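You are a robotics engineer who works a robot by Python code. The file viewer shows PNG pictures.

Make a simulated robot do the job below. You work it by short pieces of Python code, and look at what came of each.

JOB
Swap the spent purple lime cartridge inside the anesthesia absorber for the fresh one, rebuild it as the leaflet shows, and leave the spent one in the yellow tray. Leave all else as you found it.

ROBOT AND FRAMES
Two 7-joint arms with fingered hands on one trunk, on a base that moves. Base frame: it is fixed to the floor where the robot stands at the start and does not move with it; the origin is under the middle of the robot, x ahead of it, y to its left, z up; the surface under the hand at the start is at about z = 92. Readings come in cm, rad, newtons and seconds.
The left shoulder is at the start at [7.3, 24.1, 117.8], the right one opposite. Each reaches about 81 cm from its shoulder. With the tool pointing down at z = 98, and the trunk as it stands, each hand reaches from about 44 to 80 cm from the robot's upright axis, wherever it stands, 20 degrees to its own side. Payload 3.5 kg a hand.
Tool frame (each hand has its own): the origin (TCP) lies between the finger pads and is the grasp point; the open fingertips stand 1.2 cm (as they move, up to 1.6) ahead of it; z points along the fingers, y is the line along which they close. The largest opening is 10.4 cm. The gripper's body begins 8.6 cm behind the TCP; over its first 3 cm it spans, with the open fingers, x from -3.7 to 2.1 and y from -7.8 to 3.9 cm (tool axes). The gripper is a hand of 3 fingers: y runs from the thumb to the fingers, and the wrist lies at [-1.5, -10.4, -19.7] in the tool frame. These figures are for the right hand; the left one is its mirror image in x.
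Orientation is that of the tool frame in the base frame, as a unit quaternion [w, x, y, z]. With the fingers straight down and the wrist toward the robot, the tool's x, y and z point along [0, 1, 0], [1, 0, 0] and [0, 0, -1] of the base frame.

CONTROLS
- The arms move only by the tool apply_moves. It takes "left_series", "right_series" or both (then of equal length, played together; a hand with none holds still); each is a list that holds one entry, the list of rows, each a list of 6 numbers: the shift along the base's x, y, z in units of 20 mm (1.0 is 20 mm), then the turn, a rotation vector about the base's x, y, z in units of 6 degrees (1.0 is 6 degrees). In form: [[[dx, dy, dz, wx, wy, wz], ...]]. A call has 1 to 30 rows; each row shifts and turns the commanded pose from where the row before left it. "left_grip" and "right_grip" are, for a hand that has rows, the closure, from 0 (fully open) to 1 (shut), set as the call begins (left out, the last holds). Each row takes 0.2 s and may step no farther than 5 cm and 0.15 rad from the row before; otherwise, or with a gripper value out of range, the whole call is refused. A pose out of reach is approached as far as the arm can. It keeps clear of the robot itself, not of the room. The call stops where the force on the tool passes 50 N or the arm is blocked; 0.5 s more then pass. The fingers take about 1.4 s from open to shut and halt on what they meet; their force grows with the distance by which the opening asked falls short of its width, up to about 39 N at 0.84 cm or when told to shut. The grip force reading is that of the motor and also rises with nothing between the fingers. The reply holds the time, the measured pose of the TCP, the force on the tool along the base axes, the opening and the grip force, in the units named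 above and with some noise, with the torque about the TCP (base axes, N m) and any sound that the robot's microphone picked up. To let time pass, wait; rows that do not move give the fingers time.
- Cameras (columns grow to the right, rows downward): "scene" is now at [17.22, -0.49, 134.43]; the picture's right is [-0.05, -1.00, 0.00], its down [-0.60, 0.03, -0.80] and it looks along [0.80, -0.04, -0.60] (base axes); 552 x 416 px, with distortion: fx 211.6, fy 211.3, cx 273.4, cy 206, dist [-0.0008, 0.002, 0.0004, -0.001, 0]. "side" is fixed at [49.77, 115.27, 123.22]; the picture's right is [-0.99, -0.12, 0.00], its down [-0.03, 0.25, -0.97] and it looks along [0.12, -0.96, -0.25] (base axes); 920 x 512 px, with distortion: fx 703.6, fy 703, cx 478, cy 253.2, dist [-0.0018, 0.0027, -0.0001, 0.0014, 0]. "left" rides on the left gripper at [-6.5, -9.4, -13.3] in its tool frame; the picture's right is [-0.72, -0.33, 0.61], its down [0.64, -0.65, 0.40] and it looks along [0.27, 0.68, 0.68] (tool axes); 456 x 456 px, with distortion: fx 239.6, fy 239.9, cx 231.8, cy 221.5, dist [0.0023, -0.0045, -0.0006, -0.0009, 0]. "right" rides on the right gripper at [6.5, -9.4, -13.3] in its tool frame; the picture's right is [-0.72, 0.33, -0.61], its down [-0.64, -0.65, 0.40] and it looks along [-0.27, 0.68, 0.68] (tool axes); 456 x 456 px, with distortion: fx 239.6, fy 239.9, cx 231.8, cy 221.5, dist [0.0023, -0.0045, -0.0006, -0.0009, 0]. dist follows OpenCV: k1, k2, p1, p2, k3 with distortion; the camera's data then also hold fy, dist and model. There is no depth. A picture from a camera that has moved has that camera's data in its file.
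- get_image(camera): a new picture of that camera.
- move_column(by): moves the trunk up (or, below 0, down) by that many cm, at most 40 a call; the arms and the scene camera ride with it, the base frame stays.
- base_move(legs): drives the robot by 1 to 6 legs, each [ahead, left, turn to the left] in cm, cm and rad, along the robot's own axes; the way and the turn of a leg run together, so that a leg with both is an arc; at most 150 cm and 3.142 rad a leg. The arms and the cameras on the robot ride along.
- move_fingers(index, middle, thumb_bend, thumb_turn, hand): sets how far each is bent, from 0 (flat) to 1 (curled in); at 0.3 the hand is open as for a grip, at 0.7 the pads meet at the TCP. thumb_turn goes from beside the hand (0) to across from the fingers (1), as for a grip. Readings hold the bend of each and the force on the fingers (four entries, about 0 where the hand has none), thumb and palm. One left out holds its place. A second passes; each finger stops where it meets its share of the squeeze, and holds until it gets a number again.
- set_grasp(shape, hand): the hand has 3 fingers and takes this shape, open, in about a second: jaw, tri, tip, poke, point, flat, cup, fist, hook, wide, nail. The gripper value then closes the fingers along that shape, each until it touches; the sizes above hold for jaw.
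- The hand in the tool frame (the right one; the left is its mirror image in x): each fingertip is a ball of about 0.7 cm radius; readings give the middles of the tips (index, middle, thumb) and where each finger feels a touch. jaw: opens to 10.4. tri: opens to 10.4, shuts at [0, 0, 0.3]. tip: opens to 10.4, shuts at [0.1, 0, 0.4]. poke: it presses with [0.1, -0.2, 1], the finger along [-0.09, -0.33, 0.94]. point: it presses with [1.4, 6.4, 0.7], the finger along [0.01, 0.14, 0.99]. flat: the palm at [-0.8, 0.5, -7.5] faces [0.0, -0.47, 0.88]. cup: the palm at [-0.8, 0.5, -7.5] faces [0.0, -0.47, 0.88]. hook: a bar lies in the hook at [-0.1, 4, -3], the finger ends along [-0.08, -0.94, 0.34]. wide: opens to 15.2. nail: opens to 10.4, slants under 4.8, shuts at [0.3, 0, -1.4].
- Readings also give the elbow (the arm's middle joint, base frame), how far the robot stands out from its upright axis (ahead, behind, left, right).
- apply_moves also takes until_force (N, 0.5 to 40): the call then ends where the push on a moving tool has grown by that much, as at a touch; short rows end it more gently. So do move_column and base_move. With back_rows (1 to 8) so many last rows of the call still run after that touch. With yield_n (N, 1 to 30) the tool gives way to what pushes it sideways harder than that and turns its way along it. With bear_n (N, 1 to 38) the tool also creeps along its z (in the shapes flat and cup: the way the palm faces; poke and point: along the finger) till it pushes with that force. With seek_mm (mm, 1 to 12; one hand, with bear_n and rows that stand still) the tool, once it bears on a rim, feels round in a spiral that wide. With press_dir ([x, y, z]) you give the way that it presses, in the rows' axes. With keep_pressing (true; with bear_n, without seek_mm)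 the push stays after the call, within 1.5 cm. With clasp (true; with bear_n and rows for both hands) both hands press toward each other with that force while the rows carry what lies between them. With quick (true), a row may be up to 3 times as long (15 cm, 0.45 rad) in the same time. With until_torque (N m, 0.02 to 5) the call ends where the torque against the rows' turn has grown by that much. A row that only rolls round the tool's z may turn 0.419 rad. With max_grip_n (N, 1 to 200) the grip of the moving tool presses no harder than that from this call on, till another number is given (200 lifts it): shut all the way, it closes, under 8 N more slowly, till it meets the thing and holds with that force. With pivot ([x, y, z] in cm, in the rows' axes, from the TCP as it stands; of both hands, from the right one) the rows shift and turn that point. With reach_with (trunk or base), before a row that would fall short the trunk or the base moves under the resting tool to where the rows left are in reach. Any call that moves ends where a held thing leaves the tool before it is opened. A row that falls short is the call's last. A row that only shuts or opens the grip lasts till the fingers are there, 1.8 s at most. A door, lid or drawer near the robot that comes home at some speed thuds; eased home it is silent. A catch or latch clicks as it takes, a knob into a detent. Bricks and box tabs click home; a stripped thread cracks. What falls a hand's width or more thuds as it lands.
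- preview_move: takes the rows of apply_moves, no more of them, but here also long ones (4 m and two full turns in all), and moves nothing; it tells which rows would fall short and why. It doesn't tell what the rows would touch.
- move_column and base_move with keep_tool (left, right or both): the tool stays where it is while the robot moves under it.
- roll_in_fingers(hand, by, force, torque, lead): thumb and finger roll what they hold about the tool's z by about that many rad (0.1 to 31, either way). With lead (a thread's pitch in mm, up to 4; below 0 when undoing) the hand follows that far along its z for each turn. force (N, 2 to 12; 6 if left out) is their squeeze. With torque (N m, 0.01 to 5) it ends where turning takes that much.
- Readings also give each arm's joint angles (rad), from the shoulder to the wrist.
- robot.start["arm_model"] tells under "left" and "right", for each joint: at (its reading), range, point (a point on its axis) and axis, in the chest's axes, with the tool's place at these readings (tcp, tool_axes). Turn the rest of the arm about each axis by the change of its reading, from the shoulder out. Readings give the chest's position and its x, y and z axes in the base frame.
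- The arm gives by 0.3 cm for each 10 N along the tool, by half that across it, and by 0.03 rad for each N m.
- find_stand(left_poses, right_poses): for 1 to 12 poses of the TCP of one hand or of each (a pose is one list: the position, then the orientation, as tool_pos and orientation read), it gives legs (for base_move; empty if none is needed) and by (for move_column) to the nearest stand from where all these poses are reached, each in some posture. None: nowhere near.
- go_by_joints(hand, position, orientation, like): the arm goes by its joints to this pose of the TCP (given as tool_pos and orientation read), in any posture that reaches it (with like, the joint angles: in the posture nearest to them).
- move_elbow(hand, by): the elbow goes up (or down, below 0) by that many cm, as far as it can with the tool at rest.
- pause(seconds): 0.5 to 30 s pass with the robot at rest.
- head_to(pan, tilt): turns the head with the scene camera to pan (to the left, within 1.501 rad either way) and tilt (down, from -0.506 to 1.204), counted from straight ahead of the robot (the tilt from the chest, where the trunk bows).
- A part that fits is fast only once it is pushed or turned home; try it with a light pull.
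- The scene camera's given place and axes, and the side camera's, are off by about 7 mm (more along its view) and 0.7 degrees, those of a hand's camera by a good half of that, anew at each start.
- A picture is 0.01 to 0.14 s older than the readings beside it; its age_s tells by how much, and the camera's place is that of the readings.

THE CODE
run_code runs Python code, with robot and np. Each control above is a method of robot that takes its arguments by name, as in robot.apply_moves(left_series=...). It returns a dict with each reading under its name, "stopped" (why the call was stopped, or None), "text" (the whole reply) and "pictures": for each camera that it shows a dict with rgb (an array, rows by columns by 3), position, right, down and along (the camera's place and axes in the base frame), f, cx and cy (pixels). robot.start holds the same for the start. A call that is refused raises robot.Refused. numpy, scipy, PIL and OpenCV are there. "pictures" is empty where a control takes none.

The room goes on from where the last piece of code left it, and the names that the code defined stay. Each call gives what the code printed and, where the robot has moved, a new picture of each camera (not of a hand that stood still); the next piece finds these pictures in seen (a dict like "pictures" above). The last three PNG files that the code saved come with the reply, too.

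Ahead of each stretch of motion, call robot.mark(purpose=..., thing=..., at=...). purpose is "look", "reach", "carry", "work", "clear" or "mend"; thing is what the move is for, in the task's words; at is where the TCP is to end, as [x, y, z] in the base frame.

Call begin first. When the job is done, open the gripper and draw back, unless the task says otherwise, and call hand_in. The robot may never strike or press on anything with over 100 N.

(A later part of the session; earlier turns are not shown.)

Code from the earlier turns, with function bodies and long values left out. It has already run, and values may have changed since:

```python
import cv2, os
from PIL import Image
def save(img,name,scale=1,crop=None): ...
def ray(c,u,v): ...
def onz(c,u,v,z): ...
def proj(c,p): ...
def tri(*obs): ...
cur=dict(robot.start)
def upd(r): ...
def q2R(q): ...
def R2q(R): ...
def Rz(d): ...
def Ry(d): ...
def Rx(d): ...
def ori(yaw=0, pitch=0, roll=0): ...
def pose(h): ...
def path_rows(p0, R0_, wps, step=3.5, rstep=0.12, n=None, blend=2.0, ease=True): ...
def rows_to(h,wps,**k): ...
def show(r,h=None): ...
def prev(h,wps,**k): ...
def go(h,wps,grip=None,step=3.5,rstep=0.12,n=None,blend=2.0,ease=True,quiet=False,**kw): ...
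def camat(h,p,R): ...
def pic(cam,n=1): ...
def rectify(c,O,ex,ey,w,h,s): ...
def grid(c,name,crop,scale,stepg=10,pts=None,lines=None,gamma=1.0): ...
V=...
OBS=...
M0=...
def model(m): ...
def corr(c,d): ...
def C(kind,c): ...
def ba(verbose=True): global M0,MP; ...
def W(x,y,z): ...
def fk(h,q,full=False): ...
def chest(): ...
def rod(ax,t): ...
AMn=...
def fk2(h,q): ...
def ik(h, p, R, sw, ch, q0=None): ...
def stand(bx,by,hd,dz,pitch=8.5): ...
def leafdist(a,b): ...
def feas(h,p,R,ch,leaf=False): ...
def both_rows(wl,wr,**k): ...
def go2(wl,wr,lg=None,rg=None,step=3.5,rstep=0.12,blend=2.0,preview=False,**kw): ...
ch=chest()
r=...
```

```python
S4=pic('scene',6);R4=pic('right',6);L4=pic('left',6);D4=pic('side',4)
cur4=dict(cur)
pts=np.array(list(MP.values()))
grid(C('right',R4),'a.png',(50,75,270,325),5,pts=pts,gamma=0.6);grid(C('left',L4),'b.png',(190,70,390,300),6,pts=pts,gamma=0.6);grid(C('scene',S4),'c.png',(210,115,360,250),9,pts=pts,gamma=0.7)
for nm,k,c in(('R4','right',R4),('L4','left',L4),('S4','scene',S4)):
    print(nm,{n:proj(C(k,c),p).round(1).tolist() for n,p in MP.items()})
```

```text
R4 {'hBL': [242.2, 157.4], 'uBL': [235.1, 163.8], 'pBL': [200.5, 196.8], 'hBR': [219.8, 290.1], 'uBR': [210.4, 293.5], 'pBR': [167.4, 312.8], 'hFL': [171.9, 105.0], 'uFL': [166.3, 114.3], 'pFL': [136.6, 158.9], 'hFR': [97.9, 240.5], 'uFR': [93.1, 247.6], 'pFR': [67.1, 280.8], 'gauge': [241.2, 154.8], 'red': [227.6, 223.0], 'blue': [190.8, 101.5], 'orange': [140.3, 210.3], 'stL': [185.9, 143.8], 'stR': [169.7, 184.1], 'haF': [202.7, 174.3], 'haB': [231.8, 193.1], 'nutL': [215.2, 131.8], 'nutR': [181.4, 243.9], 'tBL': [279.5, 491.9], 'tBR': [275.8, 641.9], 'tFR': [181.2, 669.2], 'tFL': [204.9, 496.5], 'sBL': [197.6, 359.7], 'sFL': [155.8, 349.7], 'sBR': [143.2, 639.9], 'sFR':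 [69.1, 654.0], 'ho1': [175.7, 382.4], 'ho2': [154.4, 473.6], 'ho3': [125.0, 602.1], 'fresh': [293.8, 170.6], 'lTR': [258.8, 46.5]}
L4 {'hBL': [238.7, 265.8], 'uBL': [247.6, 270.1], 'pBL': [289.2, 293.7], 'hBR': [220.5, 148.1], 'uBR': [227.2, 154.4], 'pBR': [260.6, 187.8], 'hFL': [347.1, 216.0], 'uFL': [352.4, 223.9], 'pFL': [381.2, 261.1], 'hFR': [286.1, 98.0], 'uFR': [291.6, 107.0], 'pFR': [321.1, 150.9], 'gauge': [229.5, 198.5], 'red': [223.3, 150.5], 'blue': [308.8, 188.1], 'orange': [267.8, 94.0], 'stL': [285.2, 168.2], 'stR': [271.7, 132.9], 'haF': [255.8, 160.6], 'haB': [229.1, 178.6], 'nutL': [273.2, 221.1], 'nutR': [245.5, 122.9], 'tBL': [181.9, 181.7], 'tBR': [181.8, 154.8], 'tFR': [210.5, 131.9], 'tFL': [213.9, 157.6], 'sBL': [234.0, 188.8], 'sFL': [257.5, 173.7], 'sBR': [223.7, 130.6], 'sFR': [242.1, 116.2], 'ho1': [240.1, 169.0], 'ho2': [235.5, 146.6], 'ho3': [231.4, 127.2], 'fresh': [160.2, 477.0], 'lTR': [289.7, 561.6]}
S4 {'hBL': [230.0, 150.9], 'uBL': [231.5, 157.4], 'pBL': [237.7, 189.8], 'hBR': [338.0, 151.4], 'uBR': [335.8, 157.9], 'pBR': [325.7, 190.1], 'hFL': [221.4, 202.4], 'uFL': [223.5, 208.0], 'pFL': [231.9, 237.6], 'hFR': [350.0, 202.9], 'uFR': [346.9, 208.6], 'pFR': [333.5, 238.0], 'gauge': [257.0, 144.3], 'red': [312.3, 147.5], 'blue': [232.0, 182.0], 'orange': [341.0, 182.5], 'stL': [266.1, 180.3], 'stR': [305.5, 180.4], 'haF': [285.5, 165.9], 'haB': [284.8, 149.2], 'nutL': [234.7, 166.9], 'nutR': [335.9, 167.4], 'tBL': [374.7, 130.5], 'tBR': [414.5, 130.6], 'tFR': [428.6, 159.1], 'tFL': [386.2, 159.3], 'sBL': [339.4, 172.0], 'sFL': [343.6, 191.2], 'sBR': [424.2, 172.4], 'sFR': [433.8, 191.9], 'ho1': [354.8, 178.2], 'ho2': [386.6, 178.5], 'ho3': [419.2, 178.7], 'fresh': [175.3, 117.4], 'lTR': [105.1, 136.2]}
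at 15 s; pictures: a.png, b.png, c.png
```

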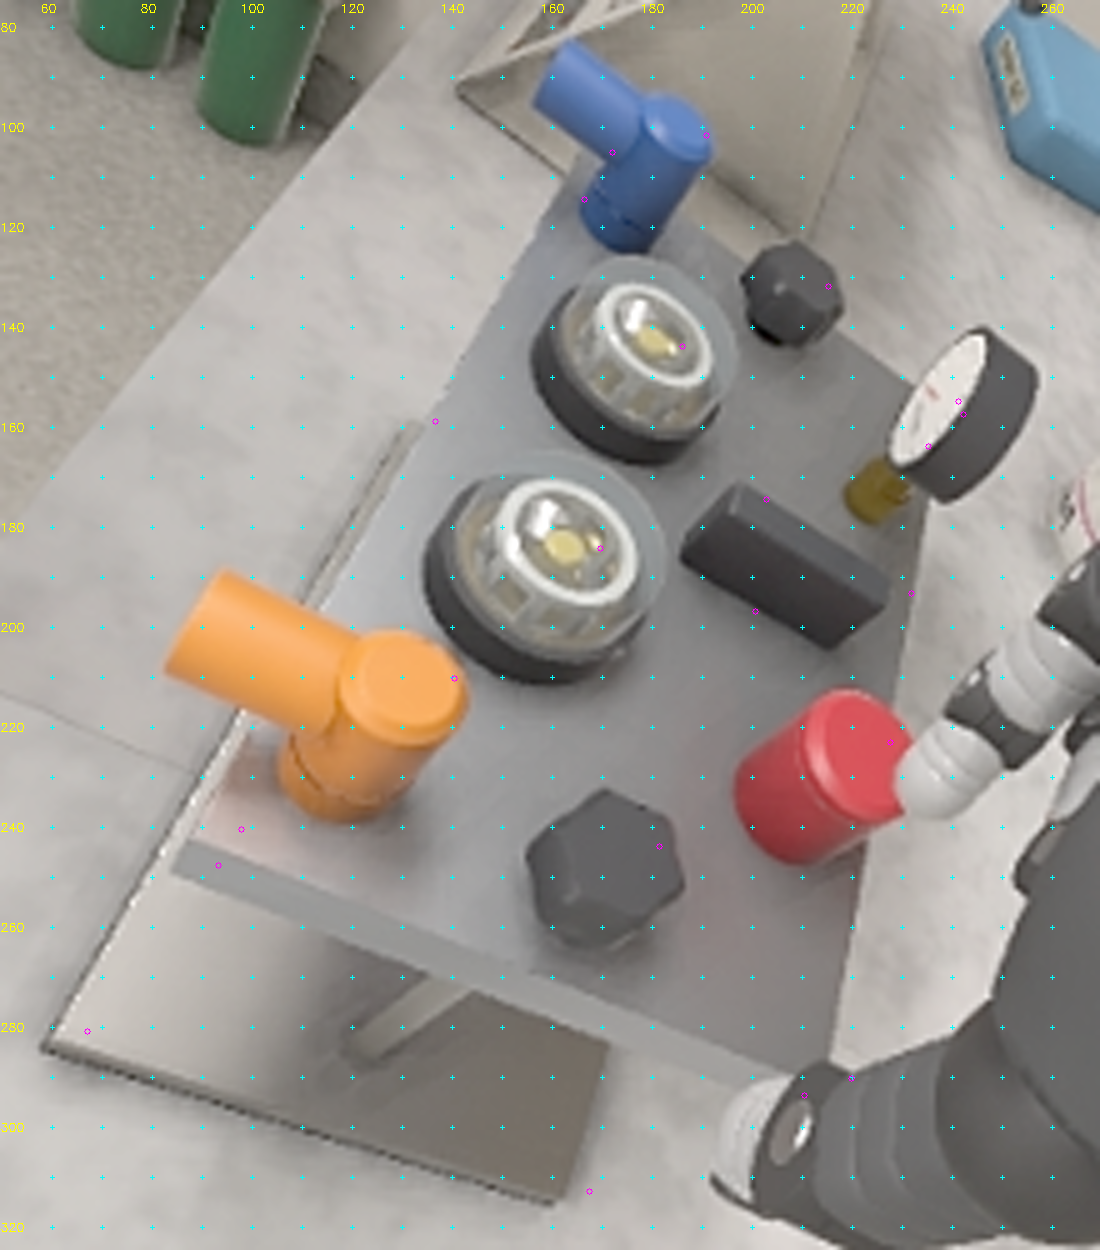

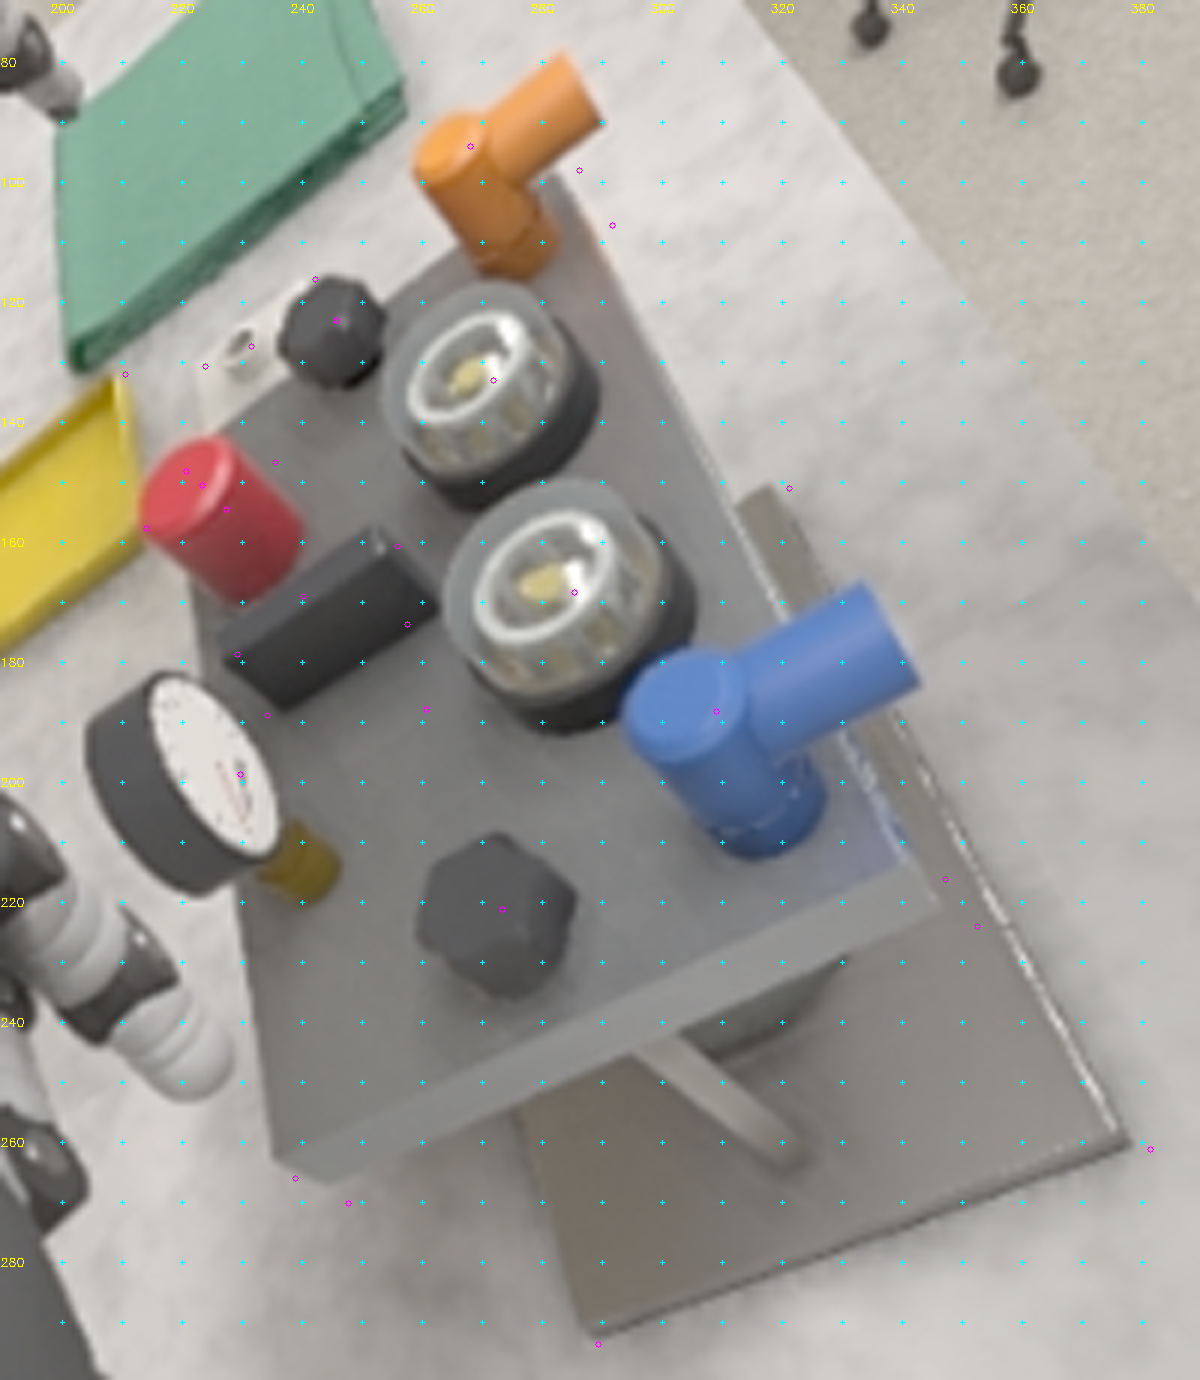

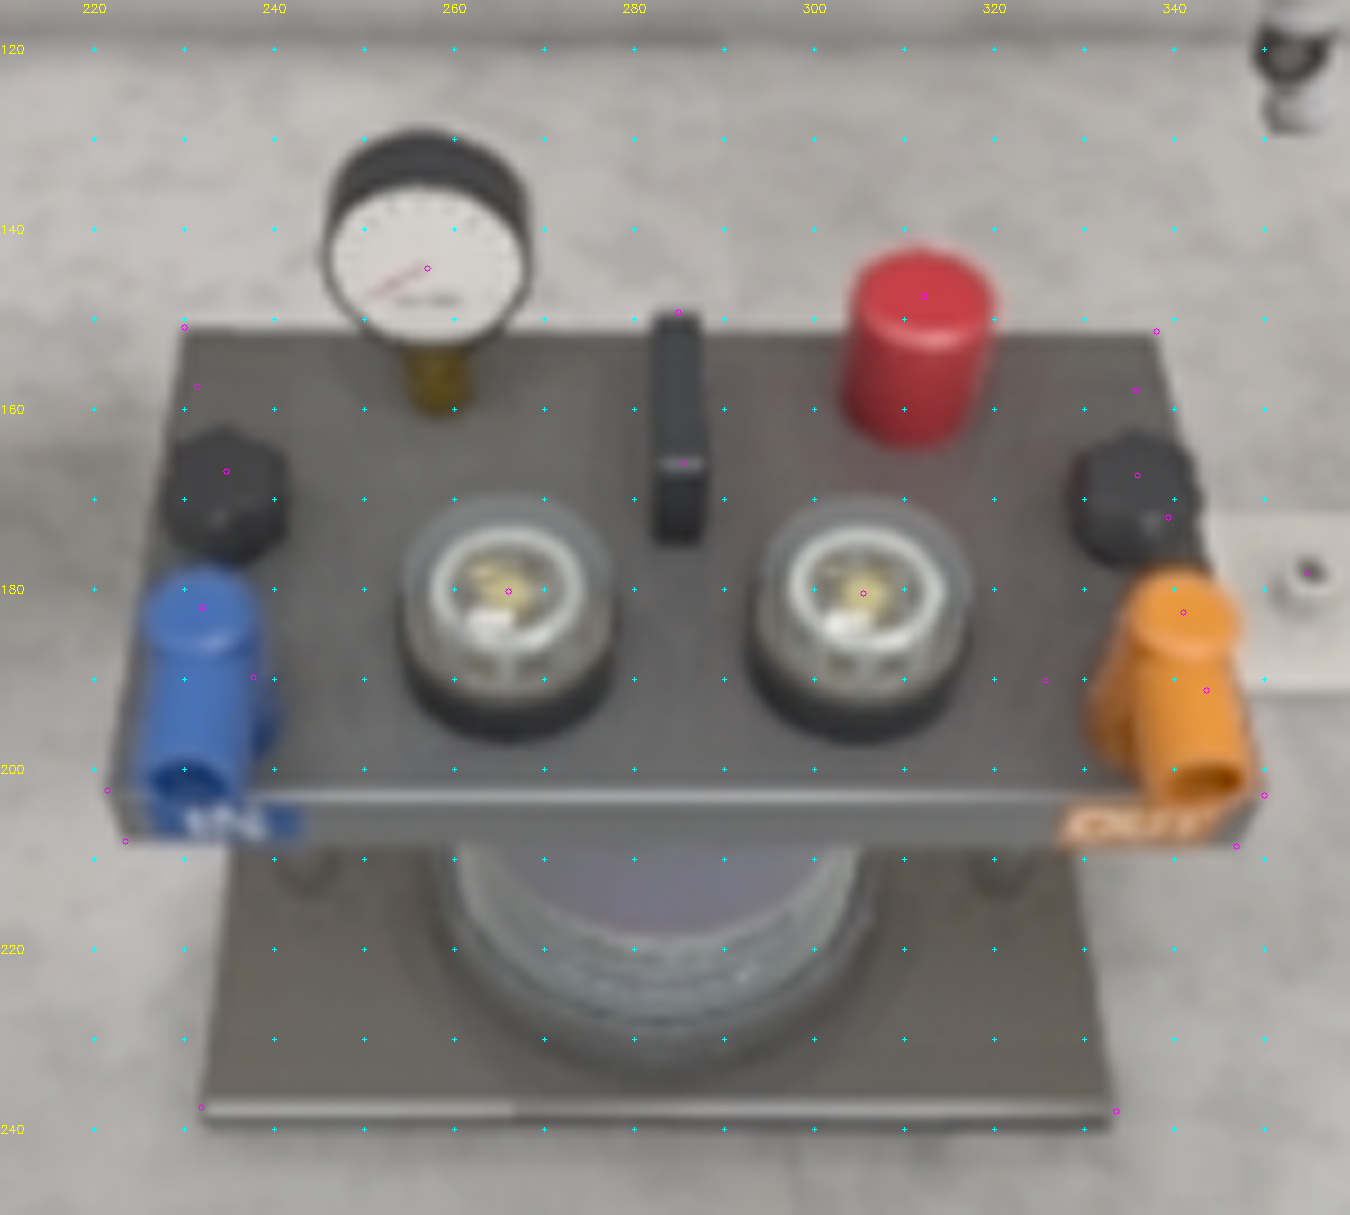

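```python
V.update(R4=('right',R4),L4=('left',L4),S4=('scene',S4))
OBS['R4']=dict(hFR=(87.8,242.6),uFR=(83.6,249.2),pFR=(58.6,283.4),pBR=(160.6,315.2),pFL=(130.6,158.4),blue=(185,100.2),orange=(130.2,211),stL=(180,143),stR=(162.6,184.2),haF=(197.2,173.2),haB=(226.4,193),gauge=(236.8,153.6))
OBS['L4']=dict(hBL=(235.1,262.9),uBL=(244.3,266.9),hFL=(341.3,213.8),uFL=(346.4,221.1),pFL=(378.1,259.9),pBL=(287.3,292.3),pFR=(317.6,150.1),hFR=(282.3,98.9),blue=(303.6,186.6),orange=(264.6,94.1),stL=(280.1,166.8),stR=(267.6,132.3),red=(220.4,150.3),haF=(252.6,159.6),haB=(225.8,177.9),gauge=(225.9,197.1))
OBS['S4']=dict(hBL=(229.9,151.3),hBR=(337.9,151.7),hFL=(221.2,203),hFR=(350,203.2),pFL=(231.8,237.7),pFR=(333.3,237.9),blue=(231.7,182.3),orange=(341.1,182.7),stL=(265.9,180.2),stR=(305.4,180.6),red=(312.1,147.3),haF=(285.3,166),haB=(284.8,149.4),gauge=(256.7,144))
def tips(h,s=None):
    s=s or cur
    return np.array(s[h+'_tool_pos'])+q2R(s[h+'_orientation']).apply(np.array(s[h+'_fingertips']))
ba()
print('tip R',proj(C('right',R4),tips('right',cur4)),'tip L',proj(C('left',L4),tips('left',cur4)))
def circ(p,r,n=36,a0=0): 
    t=np.radians(a0)+np.linspace(0,2*np.pi,n+1);return np.array(p)+r*np.stack([np.cos(t),np.sin(t),0*t],1)
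T4=np.vstack([tips('right',cur4),tips('left',cur4)])
grid(C('right',R4),'a.png',(140,195,260,330),9,pts=np.vstack([T4,MP['nutR']]),gamma=0.5);grid(C('left',L4),'b.png',(195,195,305,345),8,pts=np.vstack([T4,MP['nutL']]),gamma=0.5);grid(C('side',D4),'c.png',(455,30,545,110),12,pts=T4,gamma=0.7)
```

```text
S1 rms 0.25 {}
S2 rms 0.22 {}
R1 rms 0.24 {}
L0 rms 0.43 {'uFL': [1.2, 0.1]}
D1 rms 0.25 {}
LA rms 0.31 {}
R4 rms 0.39 {'pBR': [1.0, -0.2]}
L4 rms 0.44 {'pFL': [-1.3, -0.6]}
S4 rms 0.16 {}
{'cx': (np.float64(61.34), np.float64(0.07)), 'cy': (np.float64(-1.03), np.float64(0.06)), 'yaw': (np.float64(7.48), np.float64(0.12)), 'ha': (np.float64(7.42), np.float64(0.03)), 'hb': (np.float64(12.93), np.float64(0.04)), 'hz': (np.float64(109.19), np.float64(0.2)), 'uz': (np.float64(107.08), np.float64(0.21)), 'pa': (np.float64(7.88), np.float64(0.04)), 'pb': (np.float64(13.43), np.float64(0.05)), 'pz': (np.float64(93.2), np.float64(0.23)), 'gx': (np.float64(4.02), np.float64(0.07)), 'gy': (np.float64(6.02), np.float64(0.04)), 'gz': (np.float64(114.22), np.float64(0.2)), 'rx': (np.float64(4.62), np.float64(0.09)), 'ry': (np.float64(-5.92), np.float64(0.05)), 'rz': (np.float64(112.89), np.float64(0.21)), 'ex': (np.float64(-5.61), np.float64(0.04)), 'ey': (np.float64(10.33), np.float64(0.04)), 'ez': (np.float64(113.38), np.float64(0.2)), 'sx': (np.float64(-3.57), np.float64(0.04)), 'sy': (np.float64(3.97), np.float64(0.03)), 'sz': (np.float64(111.56), np.float64(0.2)), 'hf': (np.float64(-0.18), np.float64(0.05)), 'hbk': (np.float64(4.84), np.float64(0.06)), 'haz': (np.float64(112.13), np.float64(0.2)), 'ny': (np.float64(10.67), np.float64(0.07)), 'nz': (np.float64(111.58), np.float64(0.22))}
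{'scene': array([ 0.17,  0.03, -1.15,  0.31, -0.05, -0.29]), 'side': array([ 0.06, -0.04,  0.21, -0.07, -0.24, -0.  ]), 'left': array([ 0.44, -0.6 , -0.33, -0.01, -0.02, -0.25]), 'right': array([-0.02,  0.54,  0.13, -0.13,  0.24,  0.04])}
{'tBL': array([100.7 , -31.16,  94.11]), 'tBR': array([102.77, -45.86,  94.05]), 'tFR': array([ 87.82, -47.02,  94.24]), 'tFL': array([ 85.96, -33.08,  94.11]), 'sBL': array([ 79.52, -17.9 ,  92.65]), 'sFL': array([ 71.72, -18.88,  92.66]), 'sBR': array([ 82.98, -45.29,  92.77]), 'sFR': array([ 75.15, -46.23,  92.74]), 'ho1': array([ 76.13, -22.11,  94.17]), 'ho2': array([ 77.32, -31.91,  94.22]), 'ho3': array([ 78.59, -41.89,  94.21]), 'fresh': array([ 88.39,  38.12, 101.35]), 'lTR': array([ 58.03,  32.67, 118.43])}
tip R [[235.5  231.  ]
 [283.1  252.01]
 [203.52 303.39]] tip L [[222.44 245.26]
 [174.04 270.34]
 [251.24 320.33]]
at 15 s; pictures: a.png, b.png, c.png
```

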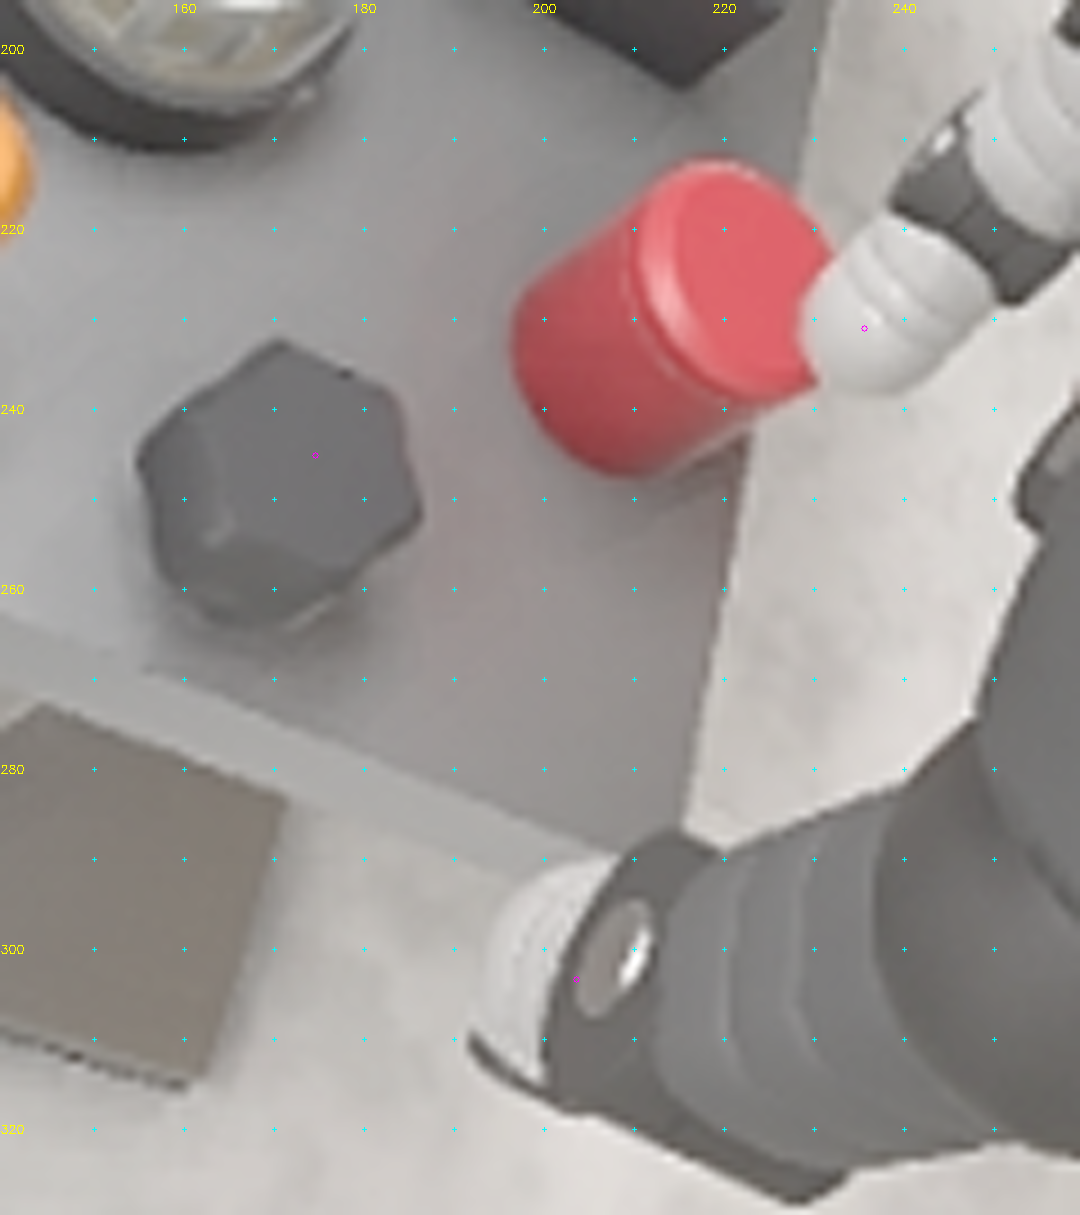

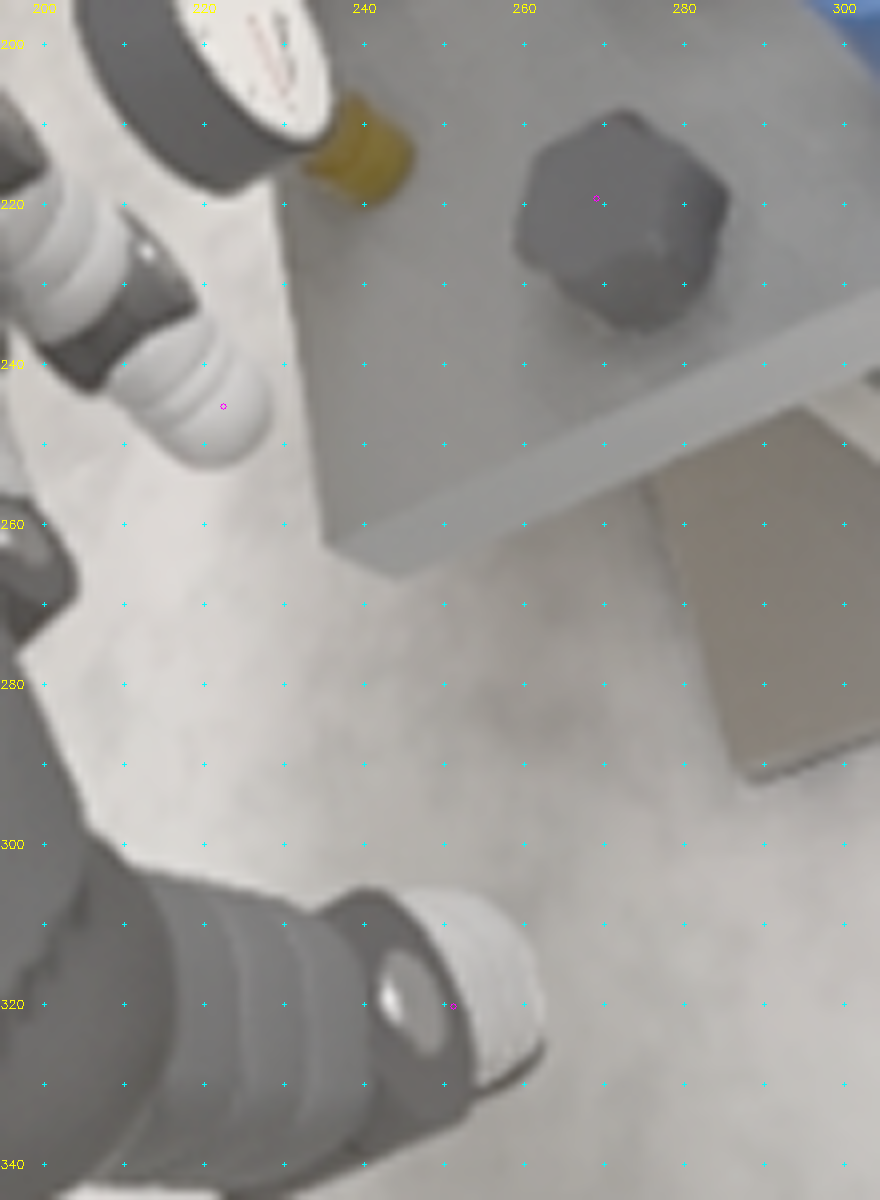

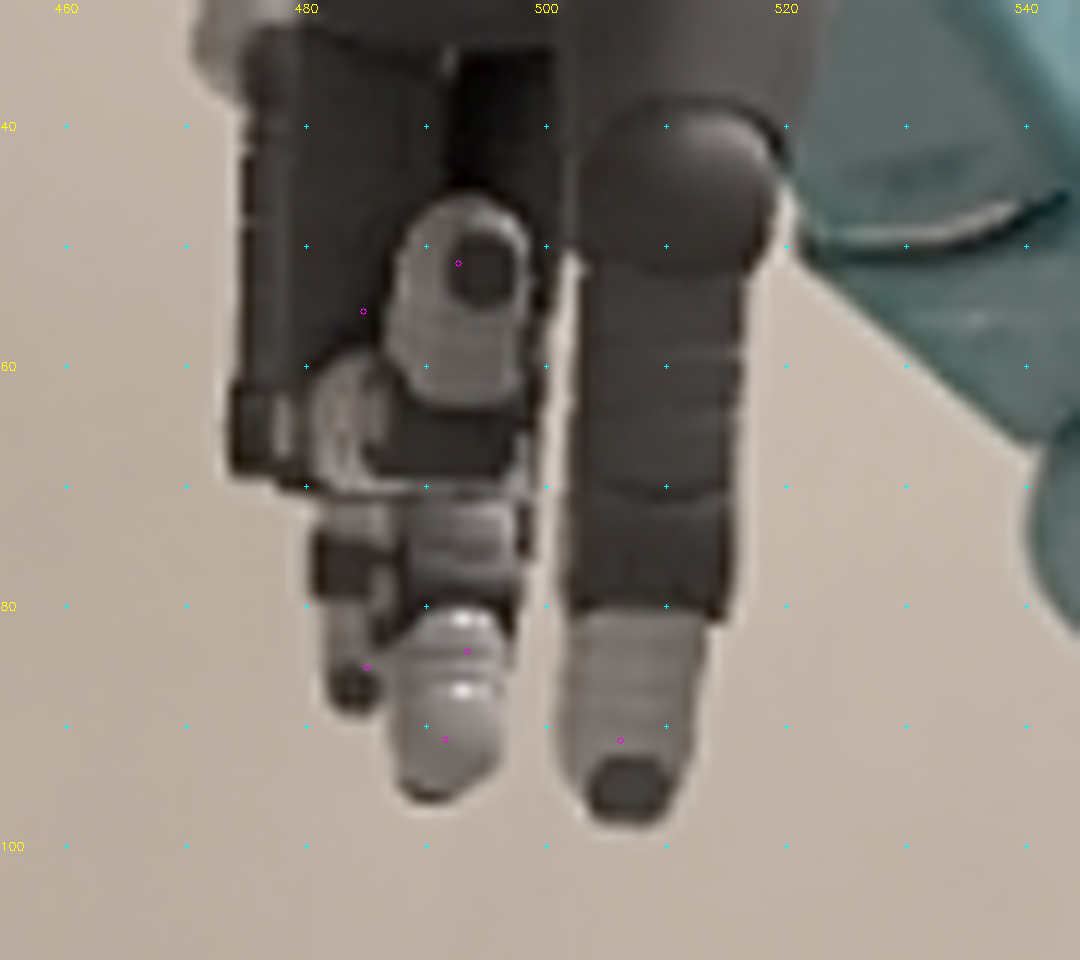

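```python
V['D4']=('side',D4)
FIX={}
FIX.update(tipR4=tips('right',cur4)[0],tipL4=tips('left',cur4)[0],thL4=tips('left',cur4)[2])
_model=model
def model(m):
    o=_model(m);o.update(FIX);return o
OBS['R4']['tipR4']=(236.3,230.7);OBS['L4']['tipL4']=(221.2,245.7);OBS['D4']=dict(tipL4=(491.7,91.2),thL4=(507,91.8))
ba()
def hexl(y):
    return [circ(W(0,y,M0['hz']+2.4),1.3,6,M0['yaw']),circ(W(0,y,M0['hz']+2.0),1.6,6,M0['yaw']),circ(W(0,y,M0['hz']+0.8),1.6,6,M0['yaw'])]
ln=hexl(10.7)+hexl(-10.7)
ims=[grid(C(k,c),'t.png',(int(u)-22,int(v)-20,int(u)+22,int(v)+24),10,0,lines=ln,gamma=0.5) for k,c,(u,v) in[('right',R4,(171,246)),('right',R4,(208,132)),('left',L4,(271,220)),('left',L4,(245,124)),('scene',S4,(235,168)),('scene',S4,(336,168))]]
Image.fromarray(np.vstack([np.hstack(ims[:3]),np.hstack(ims[3:])])).save('a.png');os.remove('t.png')
```

```text
S1 rms 0.25 {}
S2 rms 0.21 {}
R1 rms 0.24 {}
L0 rms 0.43 {'uFL': [1.2, 0.1]}
D1 rms 0.25 {}
LA rms 0.29 {}
R4 rms 0.38 {'pBR': [1.1, -0.1]}
L4 rms 0.43 {'pFL': [-1.3, -0.6]}
S4 rms 0.17 {}
D4 rms 0.29 {}
{'cx': (np.float64(61.3), np.float64(0.05)), 'cy': (np.float64(-1.06), np.float64(0.04)), 'yaw': (np.float64(7.45), np.float64(0.11)), 'ha': (np.float64(7.42), np.float64(0.03)), 'hb': (np.float64(12.91), np.float64(0.03)), 'hz': (np.float64(109.14), np.float64(0.07)), 'uz': (np.float64(107.03), np.float64(0.07)), 'pa': (np.float64(7.87), np.float64(0.03)), 'pb': (np.float64(13.41), np.float64(0.04)), 'pz': (np.float64(93.17), np.float64(0.1)), 'gx': (np.float64(4.01), np.float64(0.07)), 'gy': (np.float64(6.01), np.float64(0.04)), 'gz': (np.float64(114.16), np.float64(0.07)), 'rx': (np.float64(4.6), np.float64(0.09)), 'ry': (np.float64(-5.91), np.float64(0.04)), 'rz': (np.float64(112.83), np.float64(0.09)), 'ex': (np.float64(-5.6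), np.float64(0.04)), 'ey': (np.float64(10.31), np.float64(0.03)), 'ez': (np.float64(113.32), np.float64(0.06)), 'sx': (np.float64(-3.57), np.float64(0.04)), 'sy': (np.float64(3.97), np.float64(0.03)), 'sz': (np.float64(111.51), np.float64(0.07)), 'hf': (np.float64(-0.18), np.float64(0.05)), 'hbk': (np.float64(4.83), np.float64(0.06)), 'haz': (np.float64(112.07), np.float64(0.07)), 'ny': (np.float64(10.65), np.float64(0.06)), 'nz': (np.float64(111.52), np.float64(0.11))}
{'scene': array([ 0.2 ,  0.07, -1.06,  0.3 , -0.04, -0.27]), 'side': array([-0.01, -0.03,  0.37, -0.05, -0.21, -0.01]), 'left': array([ 0.51, -0.64, -0.25, -0.01, -0.03, -0.22]), 'right': array([-0.1 ,  0.58,  0.19, -0.14,  0.25,  0.06])}
{'tBL': array([100.59, -31.16,  94.07]), 'tBR': array([102.64, -45.83,  94.01]), 'tFR': array([ 87.71, -46.98,  94.2 ]), 'tFL': array([ 85.87, -33.07,  94.08]), 'sBL': array([ 79.45, -17.92,  92.61]), 'sFL': array([ 71.66, -18.9 ,  92.63]), 'sBR': array([ 82.87, -45.25,  92.74]), 'sFR': array([ 75.06, -46.18,  92.71]), 'ho1': array([ 76.06, -22.12,  94.13]), 'ho2': array([ 77.24, -31.9 ,  94.19]), 'ho3': array([ 78.5 , -41.86,  94.18]), 'fresh': array([ 88.36,  38.03, 101.3 ]), 'lTR': array([ 58.04,  32.61, 118.37])}
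at 15 s; pictures: a.png
```

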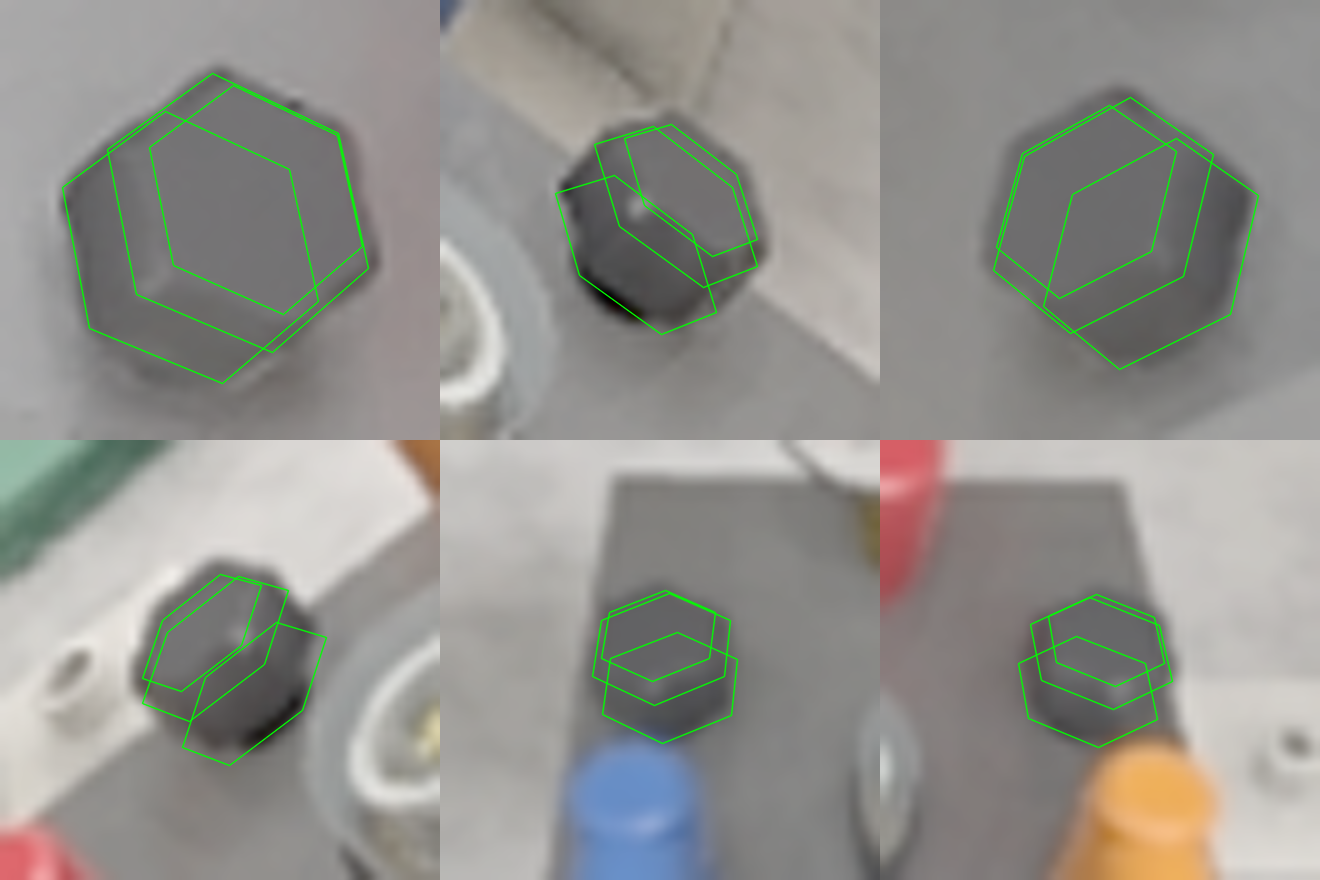

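```python
YW=M0['yaw']
nR=W(0,-10.7,111.0);nL=W(0,10.7,111.0);oR=ori(YW+90);oL=ori(YW-90)
up=lambda p,d:np.array(p,float)+[0,0,d]
wl=[(up(nL,4),oL),(nL,oL)];wr=[(up(nR,4),oR),(nR,oR)]
go2(wl,wr,step=2.0,preview=True)
robot.mark(purpose='reach',thing='nuts on the absorber head',at=nR.tolist())
r=go2(wl,wr,step=2.0,blend=2.0)
print(nL,nR)
```

```text
every row is in reach
left fingertips at the last pose, as now bent (base frame): [[60.2, 6.3, 110.6], [60.6, 10.0, 115.7], [59.4, 12.9, 110.7]]
right fingertips at the last pose, as now bent (base frame): [[62.2, -8.4, 110.7], [63.6, -11.9, 115.8], [63.1, -15.0, 110.8]]
left pos [59.91, 9.44, 111.05] z [-0. -0. -1.] y [ 0.13 -0.99 -0.  ] F [0.0, 1.3, 0.6] M [-0.02, 0.01, 0.01] gap 4.98 gf 0.0 ff [0.1, 0.1, 0.1, 0.1, 0.0, 0.0] q [ 1.23  0.64 -1.01  1.86  1.62 -1.37 -0.46] elbow [42.38, 39.51, 121.64]
right pos [62.48, -11.77, 111.21] z [-0. -0. -1.] y [-0.13  0.99  0.  ] F [-0.1, 1.1, 0.0] M [-0.03, 0.01, 0.01] gap 5.08 gf 0.1 ff [0.1, 0.1, 0.0, 0.0, 0.0, 0.0] q [ 1.09  0.72 -0.81  1.88  1.64 -1.49 -0.56] elbow [50.93, -42.68, 119.45]
t 17.6 stopped None []
[ 59.92   9.55 111.  ] [ 62.69 -11.67 111.  ]
at 18 s; pictures: scene, right, left, side
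```

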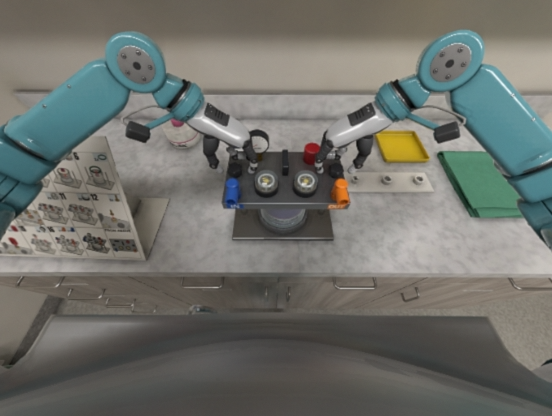

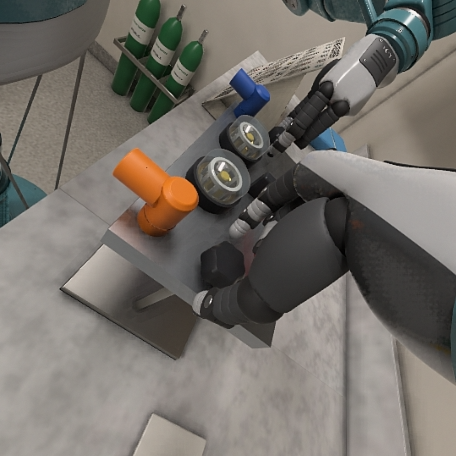

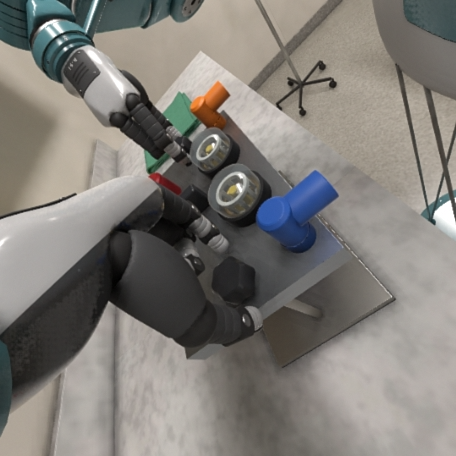

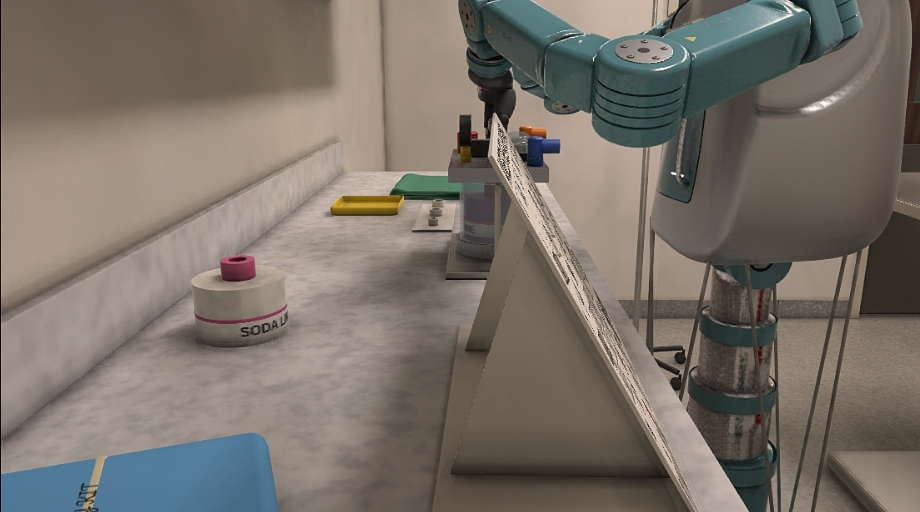

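```python
R5=pic('right',4);L5=pic('left',4);cur5=dict(cur)
T5=np.vstack([tips('right'),tips('left')])
pts=np.vstack([np.array(list(MP.values())),T5])
grid(C('right',R5),'a.png',(50,90,300,370),4,pts=pts,lines=ln,gamma=0.55);grid(C('left',L5),'b.png',(170,110,410,380),4,pts=pts,lines=ln,gamma=0.55)
```

```text
at 18 s; pictures: a.png, b.png
```

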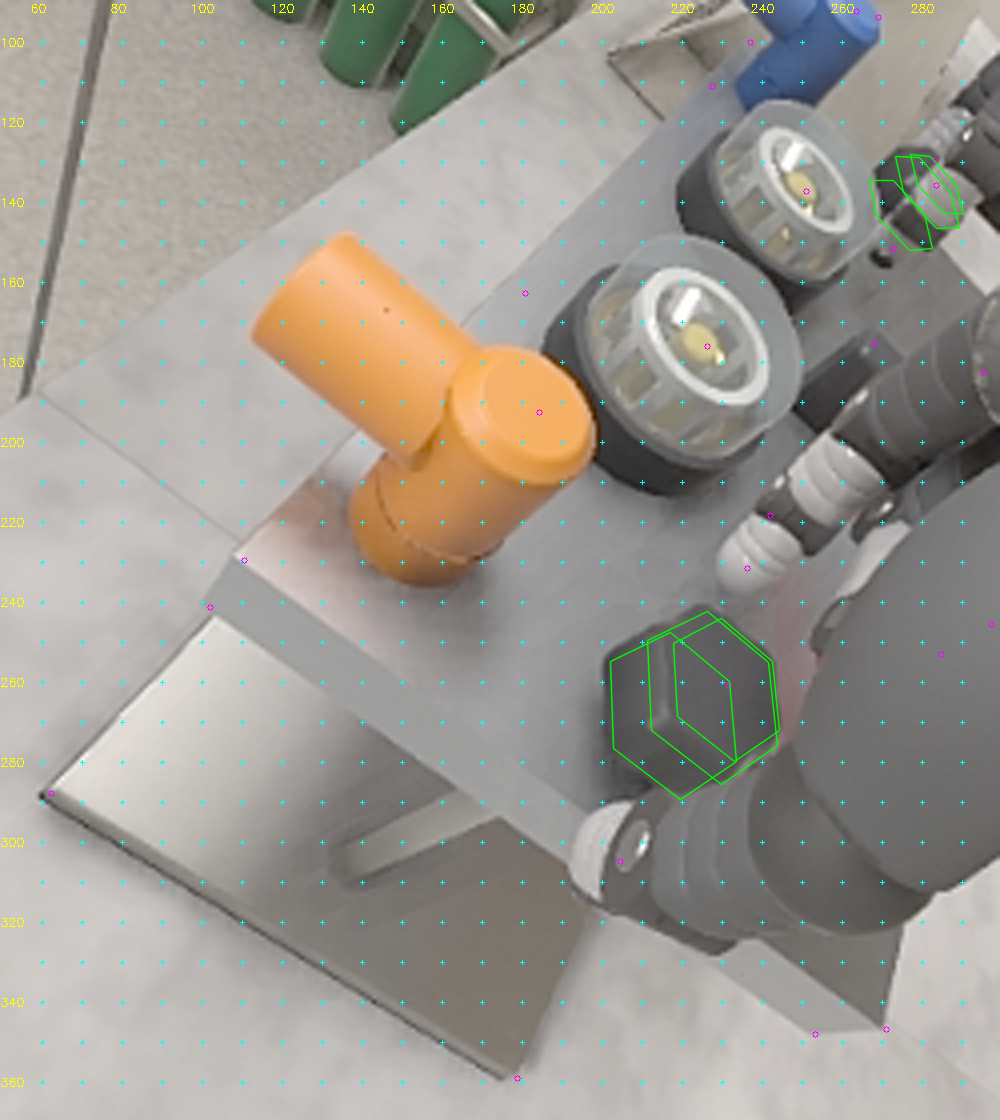

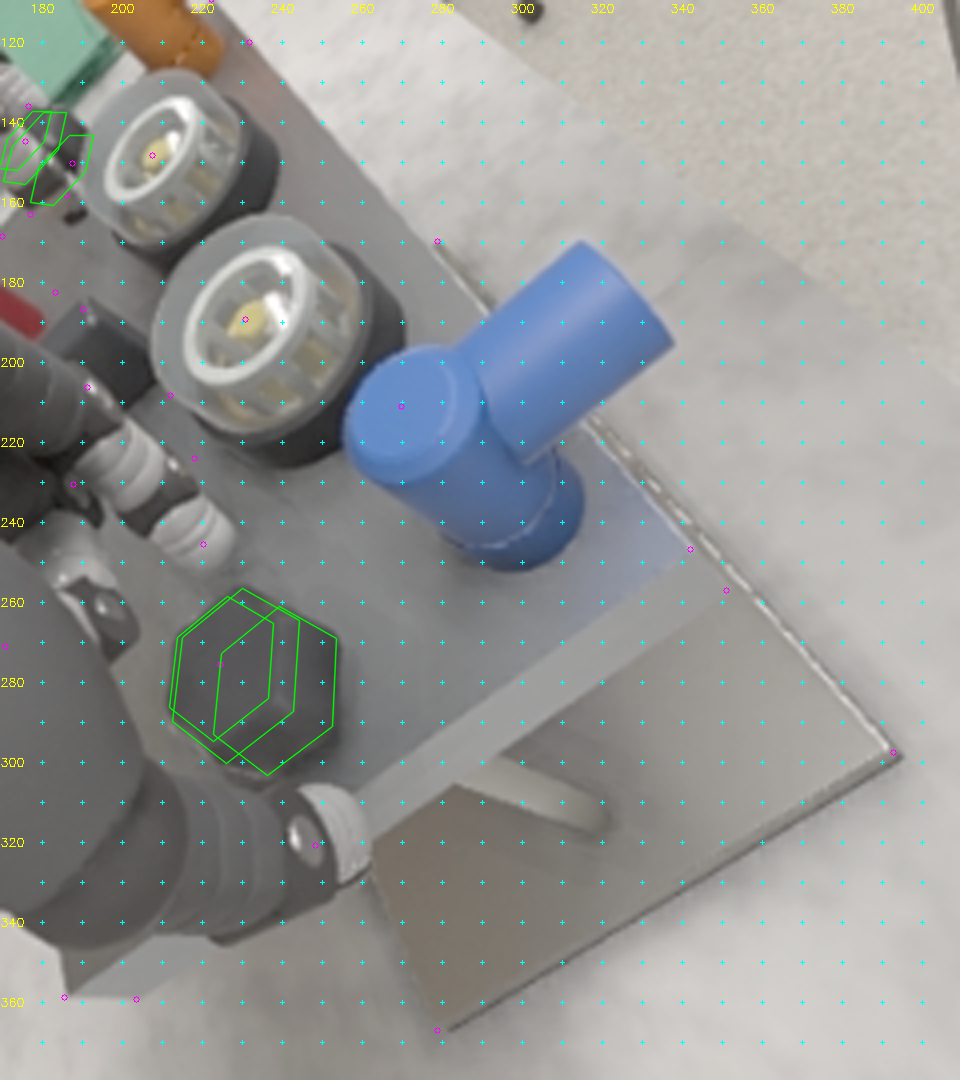

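```python
Z=[0,0,0,0,0,0]
robot.mark(purpose='work',thing='nuts on the absorber head',at=up(nR,0.6).tolist())
r=upd(robot.apply_moves(left_series=[[Z]],right_series=[[Z]],left_grip=1.0,right_grip=1.0,max_grip_n=12));show(r)
print(cur['left_fingertips'],cur['right_fingertips'])
grip0=dict(cur)
r=upd(robot.apply_moves(right_series=[[[0,0,0.075,0,0,0]]*4],until_force=6));print(r['text'])
```

```text
left pos [59.83, 9.38, 111.2] z [-0. -0. -1.] y [ 0.13 -0.99 -0.  ] F [-0.7, -0.2, -0.1] M [0.04, -0.02, -0.06] gap 2.6 gf 12.0 ff [9.8, 0.0, 0.1, 0.0, 9.9, 0.1] q [ 1.23  0.64 -1.01  1.86  1.62 -1.37 -0.46] elbow [42.38, 39.51, 121.64]
right pos [62.44, -11.76, 111.24] z [-0. -0. -1.] y [-0.13  0.99  0.  ] F [-0.7, -0.3, -0.9] M [0.0, -0.01, 0.04] gap 2.74 gf 6.8 ff [4.6, 0.0, 0.1, 0.0, 4.2, 0.1] q [ 1.09  0.72 -0.81  1.88  1.64 -1.49 -0.56] elbow [50.93, -42.68, 119.45]
t 19.5 stopped None []
[[-0.03, 1.85, 0.39], [0.91, -0.31, -5.26], [-0.12, -2.18, 0.35]] [[0.09, 1.99, 0.35], [-0.89, -0.27, -5.06], [0.02, -2.43, 0.32]]
clock: 21.0
left_tool_pos: [59.84, 9.39, 111.21]
left_orientation: [0.0, 0.998, 0.067, -0.001]
left_force: [-0.9, 0.2, 0.5]
left_moment: [-0.01, -0.01, -0.01]
left_finger_gap: 2.51
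left_grip_force: 11.9
left_shape: tip
left_bend: [0.61, 1.0, 0.59, 1.0]
left_finger forces: [10.3, 0.0, 0.0, 0.0, 10.9, 0.0]
left_fingertips: [[-0.03, 1.85, 0.39], [0.93, -0.14, -5.74], [-0.12, -2.18, 0.35]]
left_touch: [[0.04, 1.4, 0.43], -, [0.05, -1.73, 0.29]]
left_joint angles: [1.225, 0.642, -1.007, 1.861, 1.621, -1.37, -0.459]
left_elbow: [42.38, 39.51, 121.64]
right_tool_pos: [62.6, -11.64, 111.33]
right_orientation: [-0.001, -0.063, 0.998, 0.0]
right_force: [-0.3, -0.1, -2.9]
right_moment: [0.02, -0.02, 0.01]
right_finger_gap: 2.66
right_grip_force: 12.2
right_shape: tip
right_bend: [0.62, 1.0, 0.58, 1.0]
right_finger forces: [10.3, 0.1, 0.0, 0.0, 10.6, 0.1]
right_fingertips: [[0.15, 1.79, 0.4], [-0.91, -0.18, -5.78], [0.03, -2.21, 0.26]]
right_touch: [[0.03, 1.38, 0.41], -, [-0.09, -1.76, 0.33]]
right_joint angles: [1.096, 0.723, -0.812, 1.88, 1.639, -1.494, -0.559]
right_elbow: [50.93, -42.68, 119.45]
right joints allow a turn about the tool's z of: [3.142, -2.618]
trunk travel left (down, up): [-39.6, 35.9]
robot x, y, heading: [19.37, -4.02, 0.128]
stands out: [48.1, 24.0, 47.5, 50.1]
chest position: [21.72, -3.53, 130.18]
chest axes: [[0.9896, 0.1292, -0.0638], [-0.1294, 0.9916, 0.0], [0.0632, 0.0083, 0.998]]
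head pan, tilt: [0.0, 1.002]
stopped in row 4 (right hand): the force on the tool changed by as much as was asked; the commanded pose now lies on the row's line, as far along as the tool got
at 21 s; pictures: scene, right, left, side
```

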